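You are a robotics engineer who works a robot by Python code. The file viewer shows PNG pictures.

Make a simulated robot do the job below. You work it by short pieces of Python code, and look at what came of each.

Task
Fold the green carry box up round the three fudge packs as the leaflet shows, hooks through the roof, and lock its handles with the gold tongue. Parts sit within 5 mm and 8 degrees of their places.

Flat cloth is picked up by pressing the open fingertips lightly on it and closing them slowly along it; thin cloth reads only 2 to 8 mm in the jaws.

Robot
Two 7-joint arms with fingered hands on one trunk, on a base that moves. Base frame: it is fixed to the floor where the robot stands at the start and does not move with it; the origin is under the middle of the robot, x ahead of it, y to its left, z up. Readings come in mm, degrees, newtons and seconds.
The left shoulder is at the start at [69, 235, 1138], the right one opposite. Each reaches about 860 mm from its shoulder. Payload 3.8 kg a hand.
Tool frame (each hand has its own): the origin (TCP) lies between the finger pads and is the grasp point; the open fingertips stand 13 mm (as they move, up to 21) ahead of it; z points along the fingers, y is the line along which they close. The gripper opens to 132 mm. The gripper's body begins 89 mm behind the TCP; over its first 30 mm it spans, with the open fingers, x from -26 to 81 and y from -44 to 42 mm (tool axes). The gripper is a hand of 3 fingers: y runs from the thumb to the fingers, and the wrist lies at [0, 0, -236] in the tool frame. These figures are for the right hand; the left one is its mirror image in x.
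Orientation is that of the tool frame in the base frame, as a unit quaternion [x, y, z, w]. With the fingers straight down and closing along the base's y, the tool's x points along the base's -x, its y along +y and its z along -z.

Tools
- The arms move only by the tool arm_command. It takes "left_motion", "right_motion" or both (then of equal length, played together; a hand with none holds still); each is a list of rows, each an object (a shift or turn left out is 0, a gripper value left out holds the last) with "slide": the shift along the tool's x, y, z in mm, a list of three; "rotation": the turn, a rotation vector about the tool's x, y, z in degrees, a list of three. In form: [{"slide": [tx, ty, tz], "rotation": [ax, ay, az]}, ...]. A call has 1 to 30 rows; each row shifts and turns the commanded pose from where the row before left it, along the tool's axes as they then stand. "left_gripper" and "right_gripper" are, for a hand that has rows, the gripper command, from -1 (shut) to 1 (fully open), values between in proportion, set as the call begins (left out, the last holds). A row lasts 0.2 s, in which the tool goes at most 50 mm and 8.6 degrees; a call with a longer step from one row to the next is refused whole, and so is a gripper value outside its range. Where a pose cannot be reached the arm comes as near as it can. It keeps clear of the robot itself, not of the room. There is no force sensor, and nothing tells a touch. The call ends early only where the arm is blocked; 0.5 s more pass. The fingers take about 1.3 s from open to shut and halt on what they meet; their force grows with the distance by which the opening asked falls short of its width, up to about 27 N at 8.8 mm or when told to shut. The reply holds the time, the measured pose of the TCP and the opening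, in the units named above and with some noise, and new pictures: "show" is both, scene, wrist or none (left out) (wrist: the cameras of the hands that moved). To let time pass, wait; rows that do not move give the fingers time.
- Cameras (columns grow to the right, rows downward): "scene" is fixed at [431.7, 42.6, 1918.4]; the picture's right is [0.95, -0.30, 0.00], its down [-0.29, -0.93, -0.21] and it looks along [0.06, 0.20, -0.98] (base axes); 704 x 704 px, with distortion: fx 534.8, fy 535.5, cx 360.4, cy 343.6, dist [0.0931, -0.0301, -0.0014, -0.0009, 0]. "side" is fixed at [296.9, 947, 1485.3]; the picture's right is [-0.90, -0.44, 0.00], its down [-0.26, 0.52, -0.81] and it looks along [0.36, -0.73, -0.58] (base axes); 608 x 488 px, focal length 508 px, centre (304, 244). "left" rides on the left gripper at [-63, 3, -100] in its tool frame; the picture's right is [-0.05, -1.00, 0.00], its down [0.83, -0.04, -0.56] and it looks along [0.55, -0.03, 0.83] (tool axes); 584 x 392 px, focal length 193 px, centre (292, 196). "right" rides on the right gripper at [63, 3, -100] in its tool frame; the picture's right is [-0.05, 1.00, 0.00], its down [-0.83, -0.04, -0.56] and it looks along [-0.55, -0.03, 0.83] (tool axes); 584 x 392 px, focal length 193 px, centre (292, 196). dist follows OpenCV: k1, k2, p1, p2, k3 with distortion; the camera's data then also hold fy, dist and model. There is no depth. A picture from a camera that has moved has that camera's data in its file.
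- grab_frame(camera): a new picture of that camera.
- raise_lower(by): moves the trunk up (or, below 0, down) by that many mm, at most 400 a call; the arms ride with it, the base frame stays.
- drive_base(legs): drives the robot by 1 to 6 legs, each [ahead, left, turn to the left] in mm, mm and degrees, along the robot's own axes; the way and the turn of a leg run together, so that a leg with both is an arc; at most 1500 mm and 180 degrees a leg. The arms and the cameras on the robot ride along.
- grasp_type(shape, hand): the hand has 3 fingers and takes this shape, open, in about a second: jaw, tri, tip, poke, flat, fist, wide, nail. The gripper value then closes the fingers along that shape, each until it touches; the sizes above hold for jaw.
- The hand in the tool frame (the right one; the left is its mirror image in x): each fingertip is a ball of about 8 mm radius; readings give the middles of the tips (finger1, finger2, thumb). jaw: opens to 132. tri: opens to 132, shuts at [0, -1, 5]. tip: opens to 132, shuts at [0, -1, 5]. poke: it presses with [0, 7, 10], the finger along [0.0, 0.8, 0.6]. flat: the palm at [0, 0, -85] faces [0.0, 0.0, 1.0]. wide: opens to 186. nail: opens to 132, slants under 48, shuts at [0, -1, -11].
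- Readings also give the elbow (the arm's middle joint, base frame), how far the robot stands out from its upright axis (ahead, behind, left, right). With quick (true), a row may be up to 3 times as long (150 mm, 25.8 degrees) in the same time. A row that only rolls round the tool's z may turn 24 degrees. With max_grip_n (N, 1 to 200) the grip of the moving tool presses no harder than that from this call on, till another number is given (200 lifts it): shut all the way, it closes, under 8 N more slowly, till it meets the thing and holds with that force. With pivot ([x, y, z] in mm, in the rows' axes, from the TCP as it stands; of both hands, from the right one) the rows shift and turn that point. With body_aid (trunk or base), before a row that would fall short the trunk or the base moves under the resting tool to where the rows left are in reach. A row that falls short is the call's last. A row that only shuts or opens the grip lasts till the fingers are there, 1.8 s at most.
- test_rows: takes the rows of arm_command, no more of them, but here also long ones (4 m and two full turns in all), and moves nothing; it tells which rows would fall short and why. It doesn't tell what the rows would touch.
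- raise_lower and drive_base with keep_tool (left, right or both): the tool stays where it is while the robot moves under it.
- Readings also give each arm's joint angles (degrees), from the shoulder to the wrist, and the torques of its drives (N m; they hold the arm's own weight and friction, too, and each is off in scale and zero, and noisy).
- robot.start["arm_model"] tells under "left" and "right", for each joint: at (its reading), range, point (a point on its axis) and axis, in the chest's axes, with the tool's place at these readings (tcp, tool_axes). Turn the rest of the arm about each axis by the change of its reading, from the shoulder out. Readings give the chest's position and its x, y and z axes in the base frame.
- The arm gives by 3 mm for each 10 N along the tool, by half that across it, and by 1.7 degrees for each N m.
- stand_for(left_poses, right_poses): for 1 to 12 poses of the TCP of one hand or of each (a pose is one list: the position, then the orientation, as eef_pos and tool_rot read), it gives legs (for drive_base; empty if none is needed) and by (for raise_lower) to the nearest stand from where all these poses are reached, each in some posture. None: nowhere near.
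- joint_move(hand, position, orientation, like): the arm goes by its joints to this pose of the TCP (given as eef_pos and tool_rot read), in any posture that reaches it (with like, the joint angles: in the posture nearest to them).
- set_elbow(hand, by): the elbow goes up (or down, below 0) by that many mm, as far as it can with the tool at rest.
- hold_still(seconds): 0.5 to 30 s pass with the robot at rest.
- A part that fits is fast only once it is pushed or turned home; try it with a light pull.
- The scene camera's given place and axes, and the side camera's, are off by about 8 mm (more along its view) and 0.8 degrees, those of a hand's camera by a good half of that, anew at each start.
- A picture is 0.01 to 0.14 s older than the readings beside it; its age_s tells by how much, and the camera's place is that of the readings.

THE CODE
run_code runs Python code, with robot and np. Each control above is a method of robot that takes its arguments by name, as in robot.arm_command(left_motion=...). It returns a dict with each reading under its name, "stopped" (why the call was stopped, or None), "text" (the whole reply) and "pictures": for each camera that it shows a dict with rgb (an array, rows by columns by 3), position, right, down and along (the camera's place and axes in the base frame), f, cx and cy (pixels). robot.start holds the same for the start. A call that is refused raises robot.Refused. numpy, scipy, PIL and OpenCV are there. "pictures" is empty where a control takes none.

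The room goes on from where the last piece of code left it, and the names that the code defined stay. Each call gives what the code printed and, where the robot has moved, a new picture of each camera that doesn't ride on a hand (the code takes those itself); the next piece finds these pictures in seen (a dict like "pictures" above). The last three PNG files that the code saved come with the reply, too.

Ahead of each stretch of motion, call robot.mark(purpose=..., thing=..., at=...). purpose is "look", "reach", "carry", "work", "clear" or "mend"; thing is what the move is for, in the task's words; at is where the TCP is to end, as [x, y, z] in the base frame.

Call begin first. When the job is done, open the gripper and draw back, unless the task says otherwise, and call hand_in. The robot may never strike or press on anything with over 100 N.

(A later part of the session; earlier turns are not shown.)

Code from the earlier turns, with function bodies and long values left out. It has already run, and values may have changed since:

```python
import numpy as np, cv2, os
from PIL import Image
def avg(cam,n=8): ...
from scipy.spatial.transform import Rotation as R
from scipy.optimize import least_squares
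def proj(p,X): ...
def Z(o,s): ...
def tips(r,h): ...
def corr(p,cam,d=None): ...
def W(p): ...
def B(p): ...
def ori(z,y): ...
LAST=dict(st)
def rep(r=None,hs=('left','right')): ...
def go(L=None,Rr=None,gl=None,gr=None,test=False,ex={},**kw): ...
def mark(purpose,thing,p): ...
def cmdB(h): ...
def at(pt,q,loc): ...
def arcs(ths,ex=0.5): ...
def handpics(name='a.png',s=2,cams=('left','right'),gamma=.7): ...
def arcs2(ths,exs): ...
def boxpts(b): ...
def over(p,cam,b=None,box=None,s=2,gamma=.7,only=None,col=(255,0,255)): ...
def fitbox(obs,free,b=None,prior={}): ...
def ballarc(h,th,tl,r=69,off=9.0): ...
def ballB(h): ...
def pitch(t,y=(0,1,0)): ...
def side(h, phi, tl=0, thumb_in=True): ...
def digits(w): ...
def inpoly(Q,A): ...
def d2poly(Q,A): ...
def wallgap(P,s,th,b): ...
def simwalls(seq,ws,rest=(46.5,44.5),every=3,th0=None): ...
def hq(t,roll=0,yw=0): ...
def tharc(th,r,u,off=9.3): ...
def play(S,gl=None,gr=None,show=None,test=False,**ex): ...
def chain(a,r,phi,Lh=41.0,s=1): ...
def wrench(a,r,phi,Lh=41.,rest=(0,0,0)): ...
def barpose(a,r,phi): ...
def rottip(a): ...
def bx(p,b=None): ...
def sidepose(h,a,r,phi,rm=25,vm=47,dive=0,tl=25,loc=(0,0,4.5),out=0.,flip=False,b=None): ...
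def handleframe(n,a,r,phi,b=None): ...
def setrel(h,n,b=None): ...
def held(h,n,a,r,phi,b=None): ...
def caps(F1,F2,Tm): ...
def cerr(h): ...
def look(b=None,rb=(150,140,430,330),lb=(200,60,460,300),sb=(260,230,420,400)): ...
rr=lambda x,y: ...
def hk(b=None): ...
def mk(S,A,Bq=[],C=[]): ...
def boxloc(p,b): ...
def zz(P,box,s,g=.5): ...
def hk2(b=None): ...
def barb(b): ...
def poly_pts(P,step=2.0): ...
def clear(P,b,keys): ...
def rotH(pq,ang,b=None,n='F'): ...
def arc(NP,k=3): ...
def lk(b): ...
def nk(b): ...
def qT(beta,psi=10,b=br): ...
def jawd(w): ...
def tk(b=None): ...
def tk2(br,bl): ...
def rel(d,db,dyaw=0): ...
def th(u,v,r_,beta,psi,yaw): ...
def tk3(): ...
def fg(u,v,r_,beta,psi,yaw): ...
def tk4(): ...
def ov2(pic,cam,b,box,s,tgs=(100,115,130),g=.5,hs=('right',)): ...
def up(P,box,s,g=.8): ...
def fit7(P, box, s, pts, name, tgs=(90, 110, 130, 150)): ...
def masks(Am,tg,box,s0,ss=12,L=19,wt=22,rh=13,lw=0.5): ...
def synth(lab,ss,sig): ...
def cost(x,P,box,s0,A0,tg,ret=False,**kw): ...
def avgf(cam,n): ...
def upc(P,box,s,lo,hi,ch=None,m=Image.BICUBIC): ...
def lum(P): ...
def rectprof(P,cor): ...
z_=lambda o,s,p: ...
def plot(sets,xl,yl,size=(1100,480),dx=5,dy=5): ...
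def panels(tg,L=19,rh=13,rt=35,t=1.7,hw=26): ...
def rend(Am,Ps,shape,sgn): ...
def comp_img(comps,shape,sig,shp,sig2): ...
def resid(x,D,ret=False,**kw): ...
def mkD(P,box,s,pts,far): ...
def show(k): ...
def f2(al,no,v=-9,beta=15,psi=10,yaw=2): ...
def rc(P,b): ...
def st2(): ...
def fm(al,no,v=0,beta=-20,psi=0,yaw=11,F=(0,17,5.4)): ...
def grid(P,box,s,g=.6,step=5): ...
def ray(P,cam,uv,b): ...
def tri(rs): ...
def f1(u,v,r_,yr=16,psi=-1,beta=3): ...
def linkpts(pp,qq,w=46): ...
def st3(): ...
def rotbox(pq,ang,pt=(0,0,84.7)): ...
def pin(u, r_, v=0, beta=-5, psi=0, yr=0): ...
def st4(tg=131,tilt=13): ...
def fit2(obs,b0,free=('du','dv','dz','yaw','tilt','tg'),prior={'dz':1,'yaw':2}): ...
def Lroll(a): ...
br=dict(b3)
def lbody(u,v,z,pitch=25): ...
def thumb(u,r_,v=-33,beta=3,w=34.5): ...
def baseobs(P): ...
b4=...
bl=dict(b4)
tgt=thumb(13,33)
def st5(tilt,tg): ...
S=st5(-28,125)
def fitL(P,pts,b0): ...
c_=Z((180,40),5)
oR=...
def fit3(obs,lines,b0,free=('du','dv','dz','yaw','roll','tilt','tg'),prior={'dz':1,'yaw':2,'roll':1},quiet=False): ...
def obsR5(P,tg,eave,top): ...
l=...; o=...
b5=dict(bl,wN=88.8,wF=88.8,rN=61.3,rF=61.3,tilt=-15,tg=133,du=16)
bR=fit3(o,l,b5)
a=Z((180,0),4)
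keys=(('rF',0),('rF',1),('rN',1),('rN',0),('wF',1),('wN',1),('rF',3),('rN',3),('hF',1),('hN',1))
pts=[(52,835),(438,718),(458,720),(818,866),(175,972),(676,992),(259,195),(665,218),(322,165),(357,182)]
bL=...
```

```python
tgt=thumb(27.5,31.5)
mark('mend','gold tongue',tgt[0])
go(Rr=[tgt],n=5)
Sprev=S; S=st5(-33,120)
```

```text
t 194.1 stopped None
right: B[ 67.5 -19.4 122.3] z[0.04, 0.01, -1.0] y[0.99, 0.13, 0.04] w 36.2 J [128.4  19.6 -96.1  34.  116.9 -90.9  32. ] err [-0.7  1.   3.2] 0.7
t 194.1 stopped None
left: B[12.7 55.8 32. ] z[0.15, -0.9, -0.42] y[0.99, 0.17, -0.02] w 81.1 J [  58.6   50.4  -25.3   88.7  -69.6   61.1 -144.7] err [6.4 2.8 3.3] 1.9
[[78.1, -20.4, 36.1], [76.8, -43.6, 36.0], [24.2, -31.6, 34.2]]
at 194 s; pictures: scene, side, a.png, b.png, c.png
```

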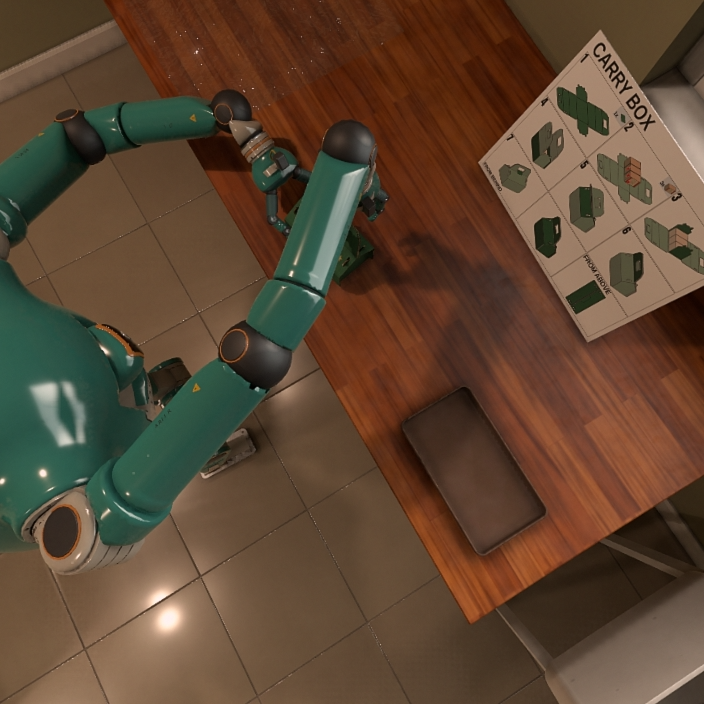

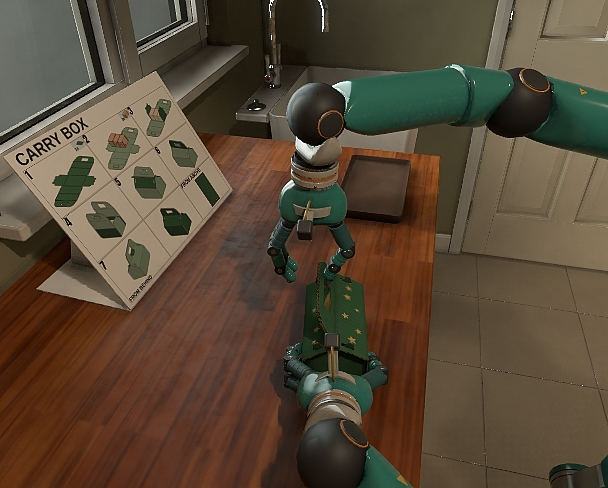

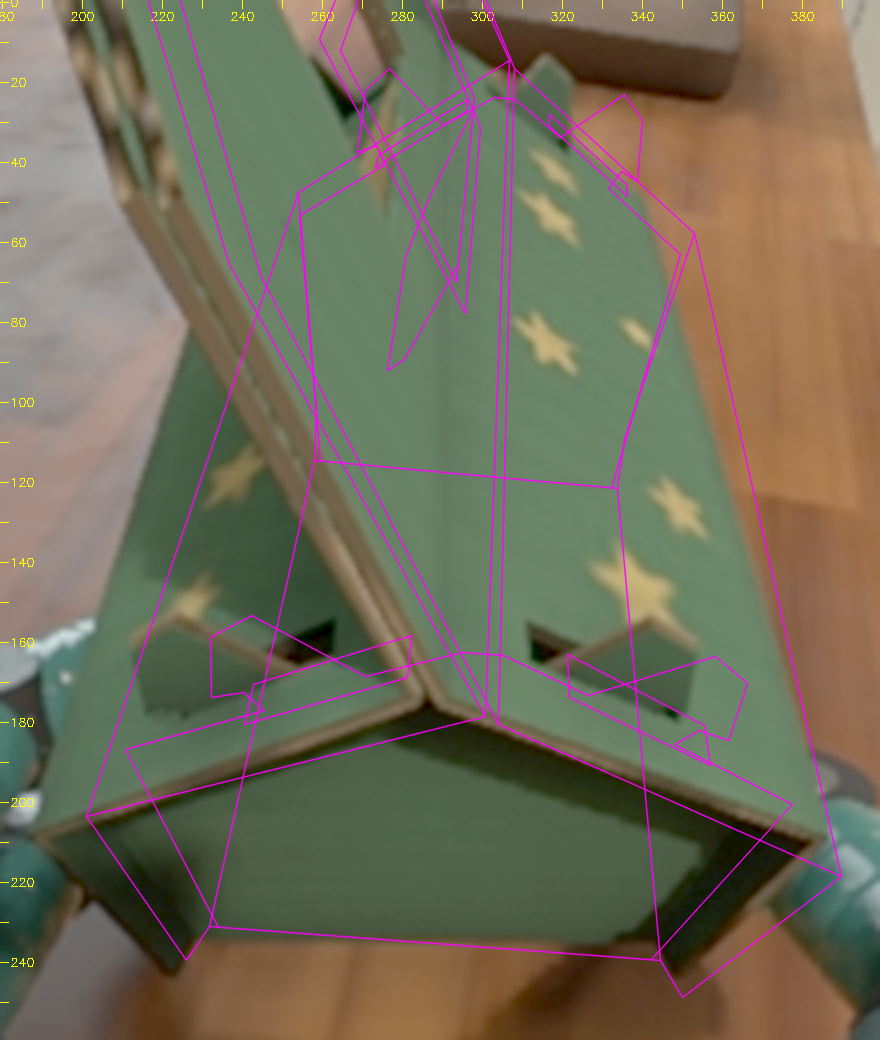

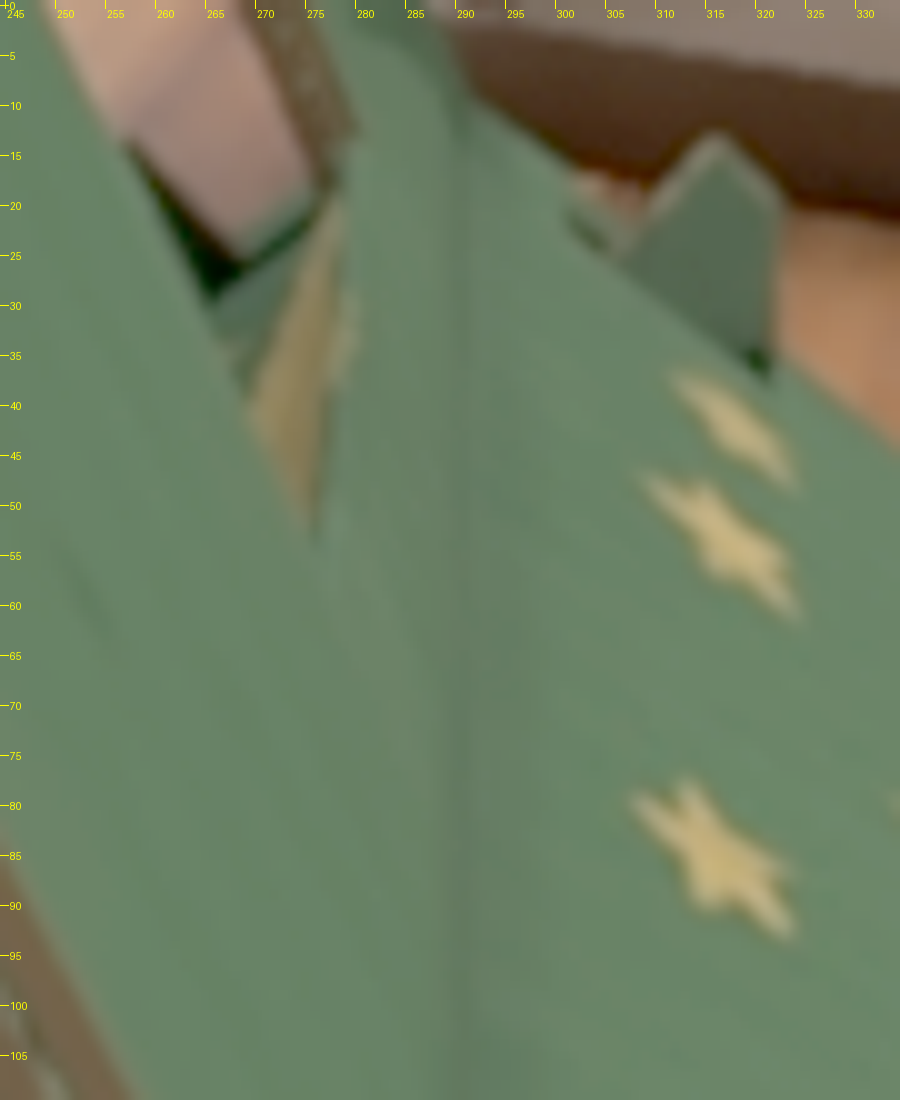

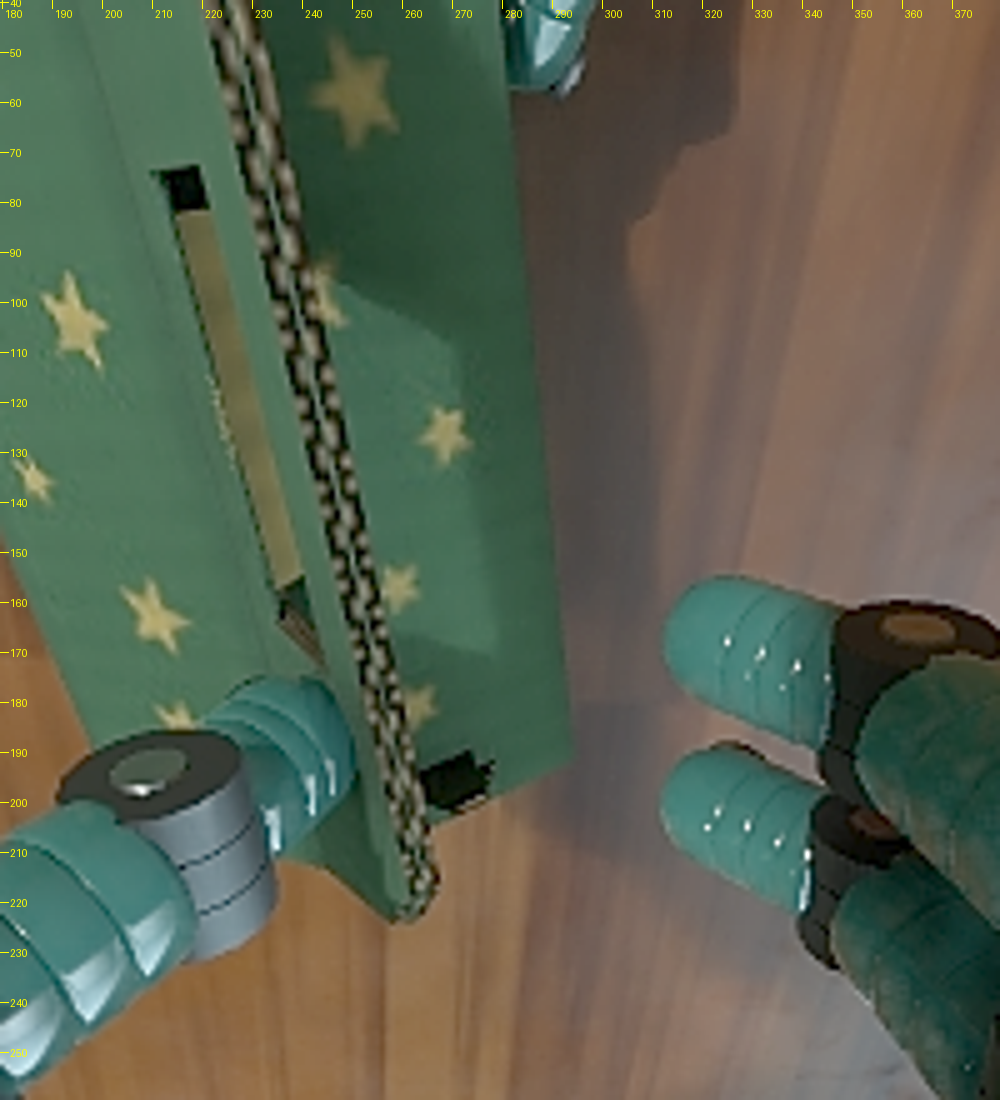

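```python
a=Z((180,0),4); g=Z((245,0),10)
keys=(('rF',0),('rF',1),('rN',1),('rN',0),('wF',1),('wN',1),('rN',3),('hF',1),('hN',1))
pts=[(37,840),(418,700),(440,703),(813,843),(175,972),(675,975),(644,197),(131,203),(172,205)]
oL=[('left',S['left'],k,i,a(*uv)) for (k,i),uv in zip(keys,pts)]
lL=[('left',S['left'],'tg',5,4,g(*uv)) for uv in ((330,200),(290,295),(250,400))]
bL=fit3(oL,lL,dict(b5,tilt=-33,tg=120),free=('du','dv','dz','yaw','roll','tilt','tg'),prior={'dz':1,'yaw':2,'roll':4})
bL2=fit3(oL,[],dict(b5,tilt=-33,tg=120),free=('du','dv','dz','yaw','roll','tilt'),prior={'dz':1,'yaw':2,'roll':4})
for tg in (112,118,124,130): print(tg,rc(boxpts(dict(bL2,tg=tg))['tg'][2],bL2))
# slope of the side edge for candidate angles
for tg in (112,118,124,130):
    bb=dict(bL2,tg=tg); o=boxpts(dict(bb,du=0,dv=0,dz=0,yaw=0))['tg']
    Rt=R.from_euler('z',bb['yaw'],degrees=True)*R.from_euler('y',bb['roll'],degrees=True)
    px=proj(corr(S['left'],'left'),W(Rt.apply(o-[0,0,60])+[bb['du'],bb['dv'],bb['dz']+60]))
    d=px[4]-px[5]; print(tg,px[5].round(1),np.degrees(np.arctan2(-d[0],d[1])).round(1))
grid(S['left'],(260,10,290,60),20,g=.8).save('a.png')
```

```text
{'du': 21.7, 'dv': 9.2, 'dz': 0.4, 'yaw': 10.3, 'roll': 2.7, 'tilt': -26.8, 'tg': 123.8} abs tongue 150.6 [-0.6 -2.1  0.4  0.3 -1.5 -0.4  0.4 -0.6 -0.1  0.4  1.4  0.7 -0.5  1.1  3.8  0.4 -1.1  0.   0.   0.2 -0.1  2.5  1.5  0.7]
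{'du': 21.7, 'dv': 9.2, 'dz': 0.4, 'yaw': 10.3, 'roll': 2.6, 'tilt': -26.8} abs tongue 146.8 [-0.6 -2.1  0.4  0.3 -1.5 -0.4  0.4 -0.5 -0.1  0.3  1.4  0.7 -0.4  1.2  3.9  0.4 -1.   0.   2.5  1.5  0.7]
112 [15.3 16.   5.6]
118 [14.5 16.   3.7]
124 [13.6 16.   2. ]
130 [12.5 16.   0.3]
112 [280.   18.1] 33.4
118 [280.   18.1] 27.7
124 [280.   18.1] 22.3
130 [280.   18.1] 17.1
at 194 s; pictures: a.png
```

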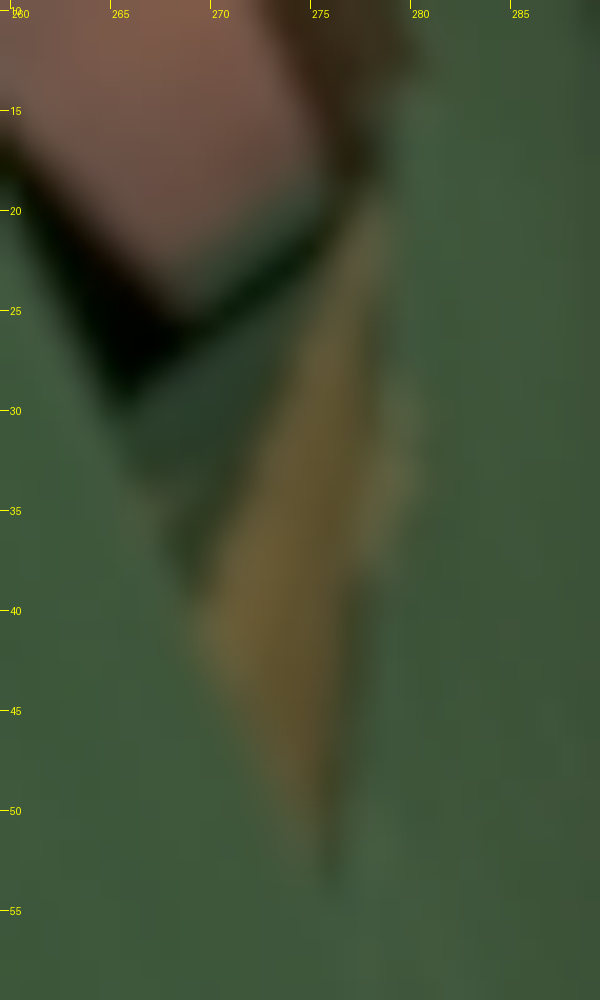

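```python
o,l=obsR5(S['right'],(('rFt',3,(573,760)),('oN',0,(152,172)),('oN',3,(280,625)),('tg',0,(175,213)),('tg',5,(278,592))),([(511,110),(545,450)],[(0,530),(90,745)]),[(238,10),(335,500),(420,870)])
l.append(('right',S['right'],'rFt',2,3,c_(440,822)))
bR=fit3(o,l,dict(b5,tilt=-30,tg=124,du=20,roll=2.6),free=('du','dv','dz','yaw','roll','tilt'),prior={'dz':2,'yaw':2,'roll':1})
```

```text
{'du': 21.7, 'dv': 7.4, 'dz': 0.2, 'yaw': 10.0, 'roll': 2.6, 'tilt': -28.3} abs tongue 152.3 [-0.3  1.4  1.4 -0.4 -0.1 -1.1  0.3 -0.  -0.1  0.1 -0.6 -0.9  0.2  0.2 -0.9  0.9 -0.1 -0.6  1.2  1.3 -0. ]
at 194 s; pictures: none, as the robot has not moved
```

```python
tgt=thumb(35,30.3,beta=5)
mark('mend','gold tongue',tgt[0])
go(Rr=[tgt],n=3)
Sprev=S; S=st5(-36,117)
grid(S['left'],(250,10,290,70),16,g=.8).save('b.png')
grid(S['left'],(170,0,390,260),4,step=10).save('a.png')
grid(S['right'],(180,40,380,260),5,step=10).save('c.png')
```

```text
t 195.0 stopped None
right: B[ 72.9 -19.3 122. ] z[0.07, 0.01, -1.0] y[0.99, 0.13, 0.07] w 36.6 J [128.5  19.8 -96.2  34.5 116.  -89.3  32.4] err [-2.5  0.1  3.2] 1.0
t 195.0 stopped None
left: B[12.8 56.2 32.5] z[0.15, -0.9, -0.42] y[0.99, 0.17, -0.02] w 81.3 J [  58.6   50.4  -25.3   88.6  -69.6   61.  -144.6] err [6.5 3.1 3.8] 2.0
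[[83.7, -21.1, 36.6], [82.2, -44.3, 36.5], [29.8, -32.2, 33.1]]
at 195 s; pictures: scene, side, b.png, a.png, c.png
```

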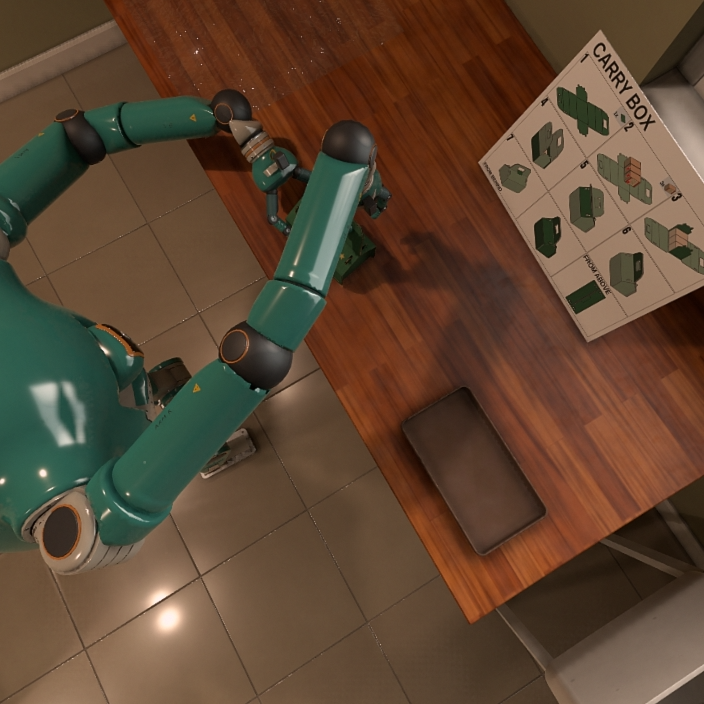

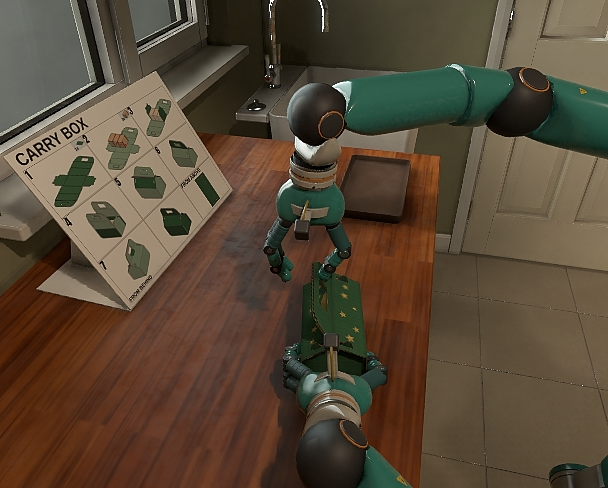

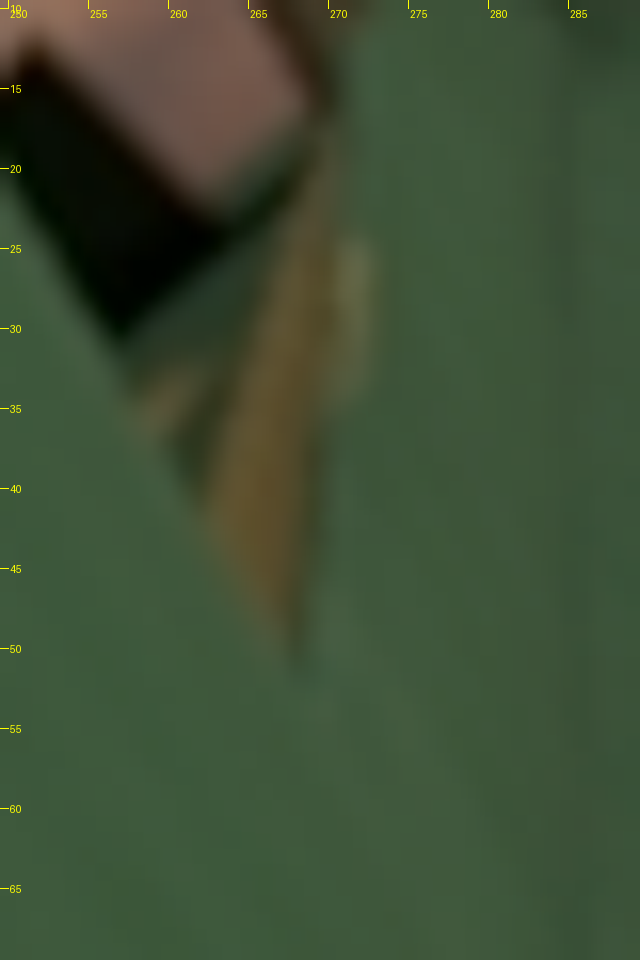

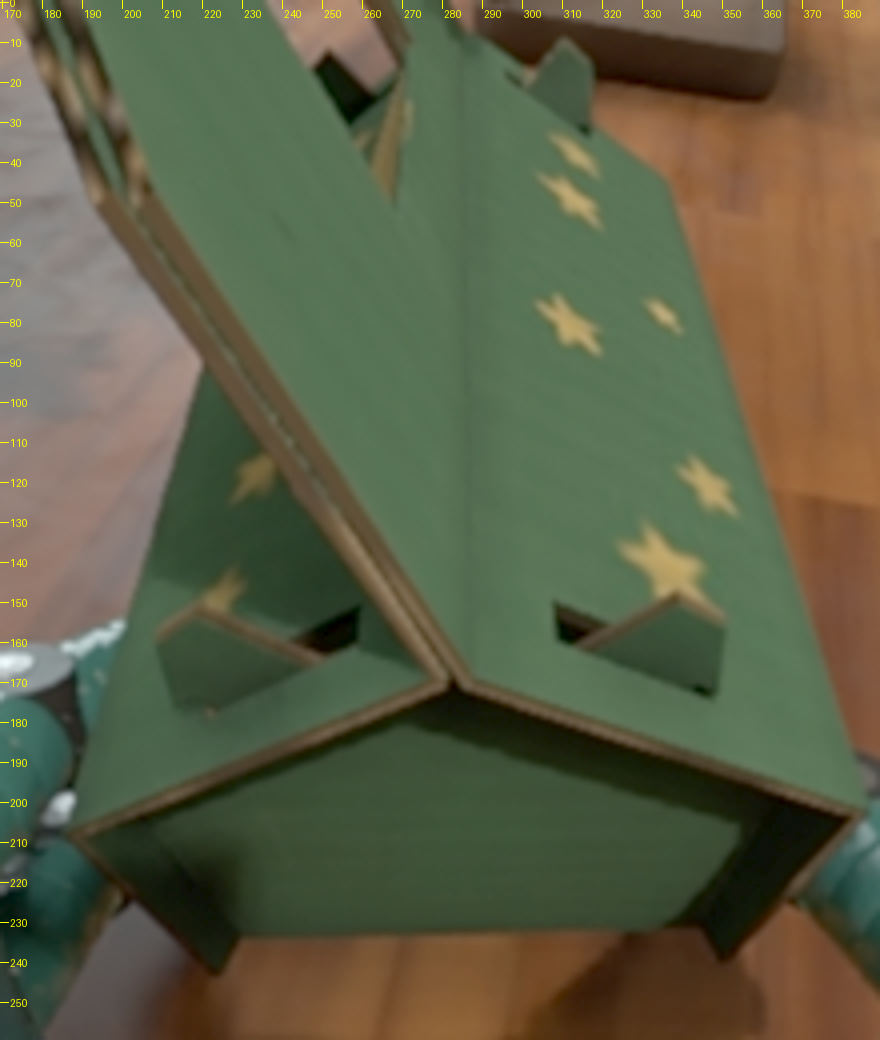

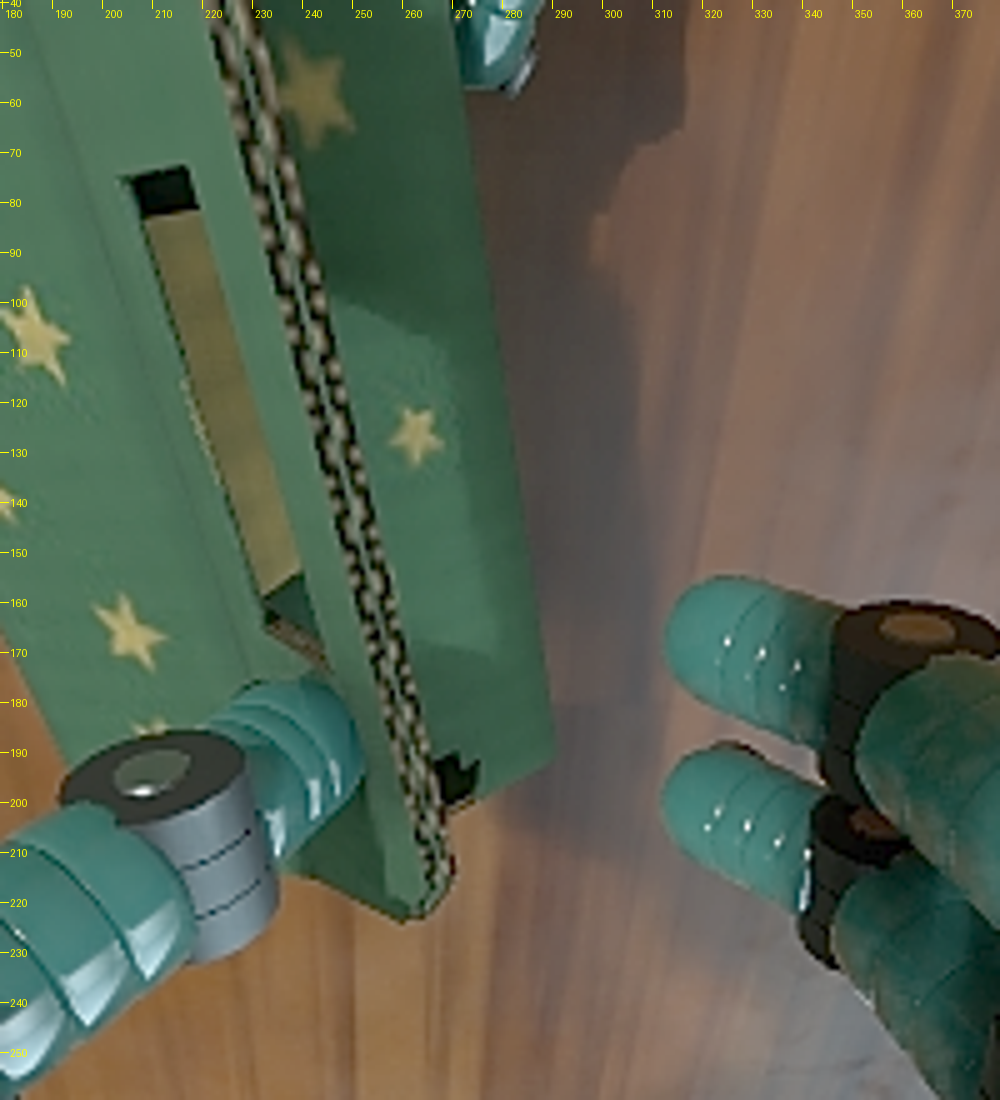

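```python
def meas(S,pts,edge,ro,b0):
    a=Z((170,0),4)
    oL=[('left',S['left'],k,i,a(*uv)) for (k,i),uv in zip(keys,pts)]
    bL=fit3(oL,[],b0,free=('du','dv','dz','yaw','roll','tilt'),prior={'dz':2,'yaw':3,'roll':6})
    sl=np.degrees(np.arctan2(edge[0][0]-edge[1][0],edge[1][1]-edge[0][1])); T=np.arange(105,135,3.); sls=[]
    for tg in T:
        bb=dict(bL,tg=tg); o=boxpts(dict(bb,du=0,dv=0,dz=0,yaw=0))['tg']
        Rt=R.from_euler('z',bb['yaw'],degrees=True)*R.from_euler('y',bb['roll'],degrees=True)
        px=proj(corr(S['left'],'left'),W(Rt.apply(o-[0,0,60])+[bb['du'],bb['dv'],bb['dz']+60])); d=px[4]-px[5]; sls.append(np.degrees(np.arctan2(-d[0],d[1])))
    tg=np.interp(-sl,-np.array(sls),T); print('slope',round(sl,1),'tg',round(tg,1),'abs',round(tg-bL['tilt'],1))
    o,l=obsR5(S['right'],*ro)
    bR=fit3(o,l,dict(bL,tg=tg),free=('du','dv','dz','yaw','roll','tilt'),prior={'dz':2,'yaw':2,'roll':1})
    return bL,bR
bL,bR=meas(S,[(75,835),(445,683),(466,686),(858,814),(218,975),(724,960),(666,180),(106,205),(150,205)],((316,150),(205,510)),
  ((('rFt',3,(556,755)),('oN',0,(120,177)),('oN',3,(262,632)),('tg',0,(142,220)),('tg',5,(263,598))),([(468,110),(515,450)],[(0,630),(60,750)]),[(236,10),(342,500),(435,870)]),dict(b5,tilt=-33,tg=120,du=22,roll=4))
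```

```text
{'du': 25.7, 'dv': 9.7, 'dz': 1.0, 'yaw': 11.9, 'roll': 4.1, 'tilt': -30.3} abs tongue 150.3 [-0.9 -0.4  0.8  0.3 -0.7 -0.6 -0.2  0.2  0.7 -0.1  1.3  0.5 -0.6  0.9  3.7  0.1 -2.  -0.   1.6  1.5  0. ]
slope 17.1 tg 122.9 abs 153.3
{'du': 25.4, 'dv': 7.6, 'dz': 2.1, 'yaw': 11.3, 'roll': 3.8, 'tilt': -31.5} abs tongue 154.4 [-0.   2.1  0.8 -0.3  0.5 -0.9  0.4 -0.3 -0.4  0.4 -0.7 -0.6  0.3 -0.2 -1.3  0.9  0.   0.5 -0.3 -0.3]
at 195 s; pictures: none, as the robot has not moved
```

```python
tgt=thumb(36,24,beta=5)
mark('mend','gold tongue',tgt[0])
go(Rr=[tgt],n=3)
Sprev=S; S=st5(-36,117)
grid(S['left'],(245,10,290,70),16,g=.8).save('b.png')
grid(S['left'],(170,0,390,260),4,step=10).save('a.png')
grid(S['right'],(180,40,380,260),5,step=10).save('c.png')
```

```text
t 196.1 stopped None
right: B[ 73.2 -18.1 118. ] z[0.07, 0.01, -1.0] y[0.99, 0.13, 0.07] w 35.5 J [128.   19.6 -96.   34.3 115.8 -89.   32.3] err [-3.2  1.2  5.5] 0.9
t 196.1 stopped None
left: B[12.6 56.1 32.2] z[0.15, -0.89, -0.42] y[0.99, 0.17, -0.01] w 81.3 J [  58.5   50.4  -25.3   88.7  -69.8   60.9 -144.8] err [6.3 3.  3.5] 1.9
[[84.1, -19.9, 32.6], [82.7, -43.1, 32.4], [31.5, -31.9, 29.8]]
at 196 s; pictures: scene, side, b.png, a.png, c.png
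```

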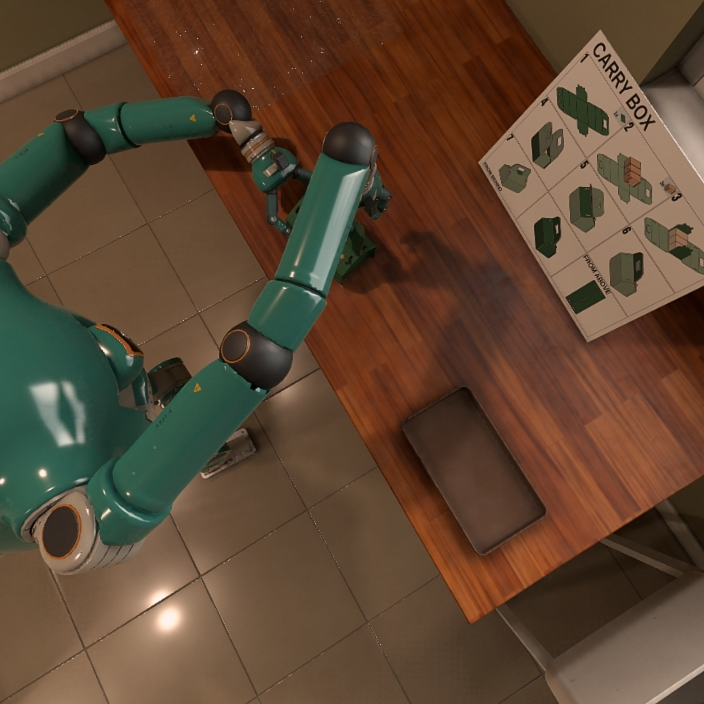

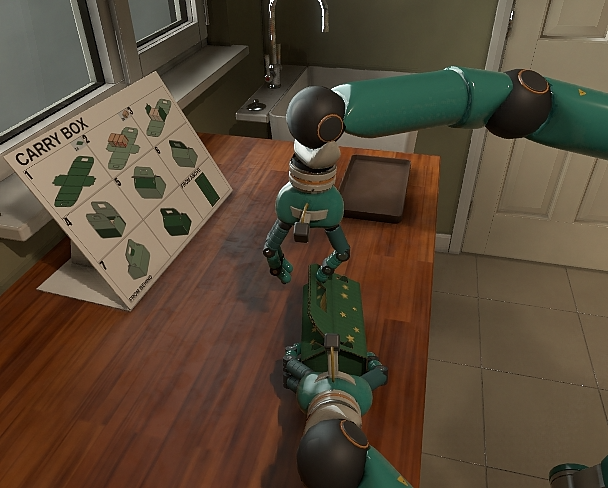

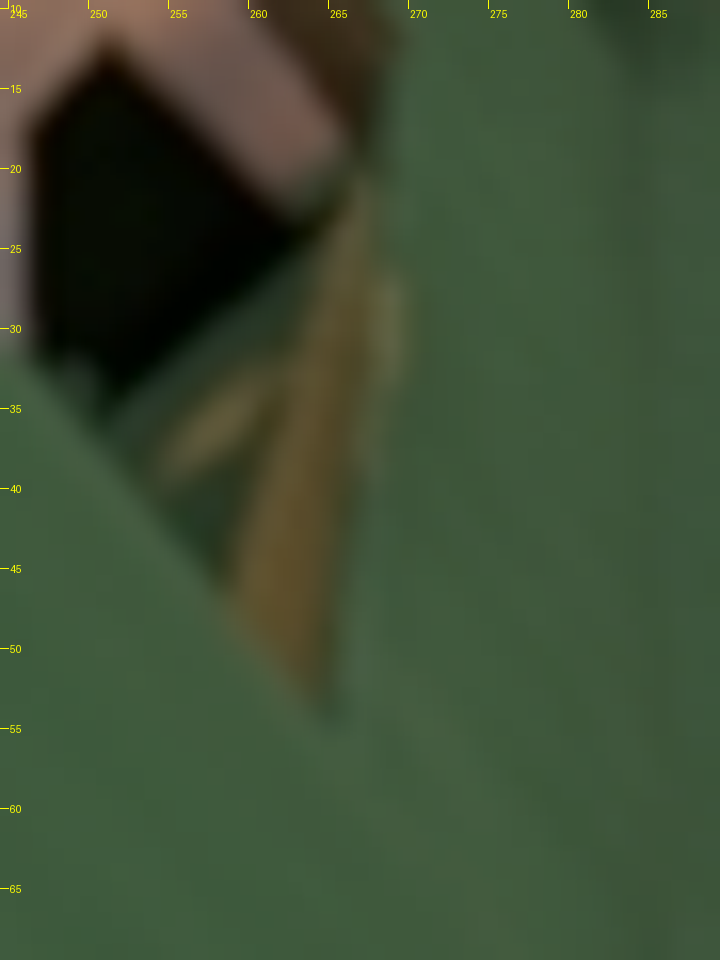

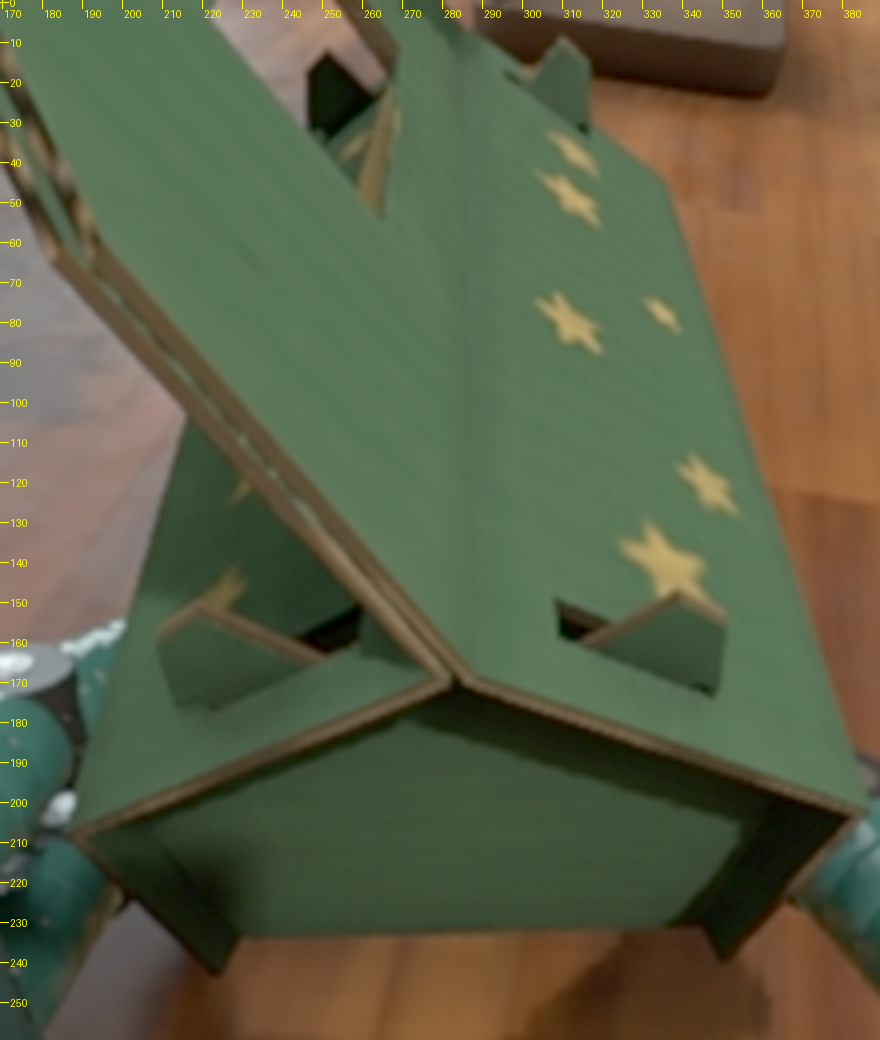

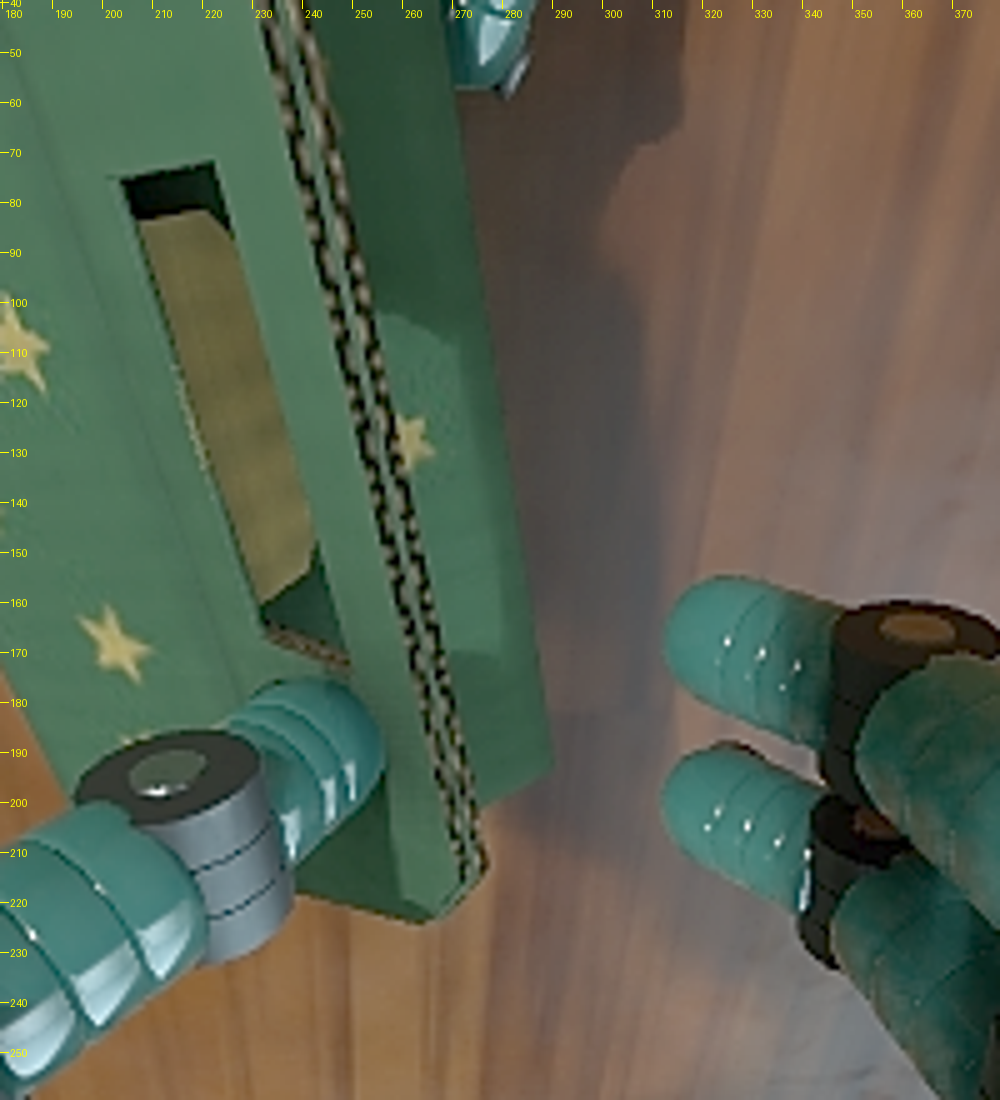

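```python
bL,bR=meas(S,[(75,835),(445,683),(466,686),(858,814),(218,975),(724,960),(666,180),(60,258),(100,252)],((350,190),(232,560)),
  ((('rFt',3,(555,765)),('oN',0,(110,178)),('oN',3,(260,635)),('tg',0,(135,222)),('tg',5,(260,603))),([(463,110),(510,450)],[(0,640),(60,760)]),[(287,10),(388,500),(470,850)]),dict(b5,tilt=-38,tg=116,du=22,roll=4))
o,l=obsR5(S['right'],(('rFt',3,(555,765)),('oN',0,(110,178)),('oN',3,(260,635)),('tg',0,(135,222)),('tg',5,(260,603)),('tg',1,(207,208)),('tg',4,(310,567))),([(463,110),(510,450)],[(0,640),(60,760)]),[(287,10),(388,500),(470,850)])
bR=fit3(o,l,dict(bR),prior={'dz':2,'yaw':2,'roll':1})
```

```text
{'du': 25.7, 'dv': 8.8, 'dz': 1.3, 'yaw': 12.0, 'roll': 3.9, 'tilt': -38.0} abs tongue 154.0 [-1.1 -0.4  0.8  0.3 -0.8 -0.5 -0.2  0.2  0.7 -0.2  1.3  0.4 -0.5  0.5  3.5 -0.6 -1.4  0.8  1.7  1.5 -0. ]
slope 17.7 tg 114.3 abs 152.3
{'du': 24.9, 'dv': 8.0, 'dz': 0.7, 'yaw': 11.8, 'roll': 1.9, 'tilt': -42.2} abs tongue 156.5 [ 0.5  2.3  1.3 -0.3  0.7 -0.6  0.4 -0.5 -0.   0.3 -1.3 -0.4 -0.3 -0.5 -1.1  0.6 -0.1 -0.3 -0.1 -2. ]
{'du': 24.9, 'dv': 8.0, 'dz': 0.7, 'yaw': 11.8, 'roll': 1.4, 'tilt': -43.0, 'tg': 114.4} abs tongue 157.4 [ 0.5  2.6  1.2 -0.2  0.5 -0.5  0.3 -0.4 -0.2  0.3  0.2 -0.1 -0.2 -0.1 -1.2 -0.4 -0.1 -0.3 -0.9  0.7 -0.1  0.  -0.  -0.5]
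at 196 s; pictures: none, as the robot has not moved
```

```python
br=dict(bR,du=22.5,dv=7.5,dz=-1,yaw=11,roll=0)
def fing(u,r_,v=-34,beta=5,w=35.5,yaw=7.5):
    be=np.radians(beta); qq=R.from_euler('z',yaw,degrees=True)*ori([np.sin(be),0,-np.cos(be)],[np.cos(be),0,np.sin(be)])
    return at(bx([u,v,84.7+r_],br),qq,np.array([0,(w/2+8.5),5.4]))
print([(boxloc(B(t),br)-[0,0,84.7]).round(1).tolist() for t in tips(LAST,'right')],(boxloc(cmdB('right')[0]+cmdB('right')[1].apply([0,26.2,5.4]),br)-[0,0,84.7]).round(1))
path=[fing(58,27),fing(41,22),fing(32,22.5),fing(24,27),fing(16,31),fing(4,33)]
mark('mend','handles',path[-1][0])
go(Rr=path,n=11,blend=3)
Sprev=S; S=st5(-5,116)
grid(S['left'],(255,0,345,100),11).save('b.png')
grid(S['left'],(170,0,390,260),4,step=10).save('a.png')
grid(S['right'],(220,40,420,260),5,step=10).save('c.png')
```

```text
[[72.3, -25.0, 31.2], [69.5, -48.0, 31.1], [19.1, -33.7, 28.4]] [ 74.3 -38.2  25.7]
t 198.8 stopped None
right: B[  8.7 -28.9 121.8] z[0.09, 0.02, -1.0] y[0.99, 0.13, 0.09] w 37.3 J [134.3  35.  -99.3  69.9 117.6 -79.8  50.2] err [ 2.1 -0.3  2. ] 0.3
t 198.8 stopped None
left: B[ 7.8 54.1 29.8] z[0.12, -0.9, -0.42] y[0.99, 0.13, 0.01] w 79.2 J [  58.7   50.5  -24.9   89.2  -69.2   62.2 -147.1] err [1.5 1.1 1.1] 1.1
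[[8.5, -23.2, 34.7], [8.6, -46.9, 34.8], [-47.3, -31.4, 31.4]]
at 199 s; pictures: scene, side, b.png, a.png, c.png
```

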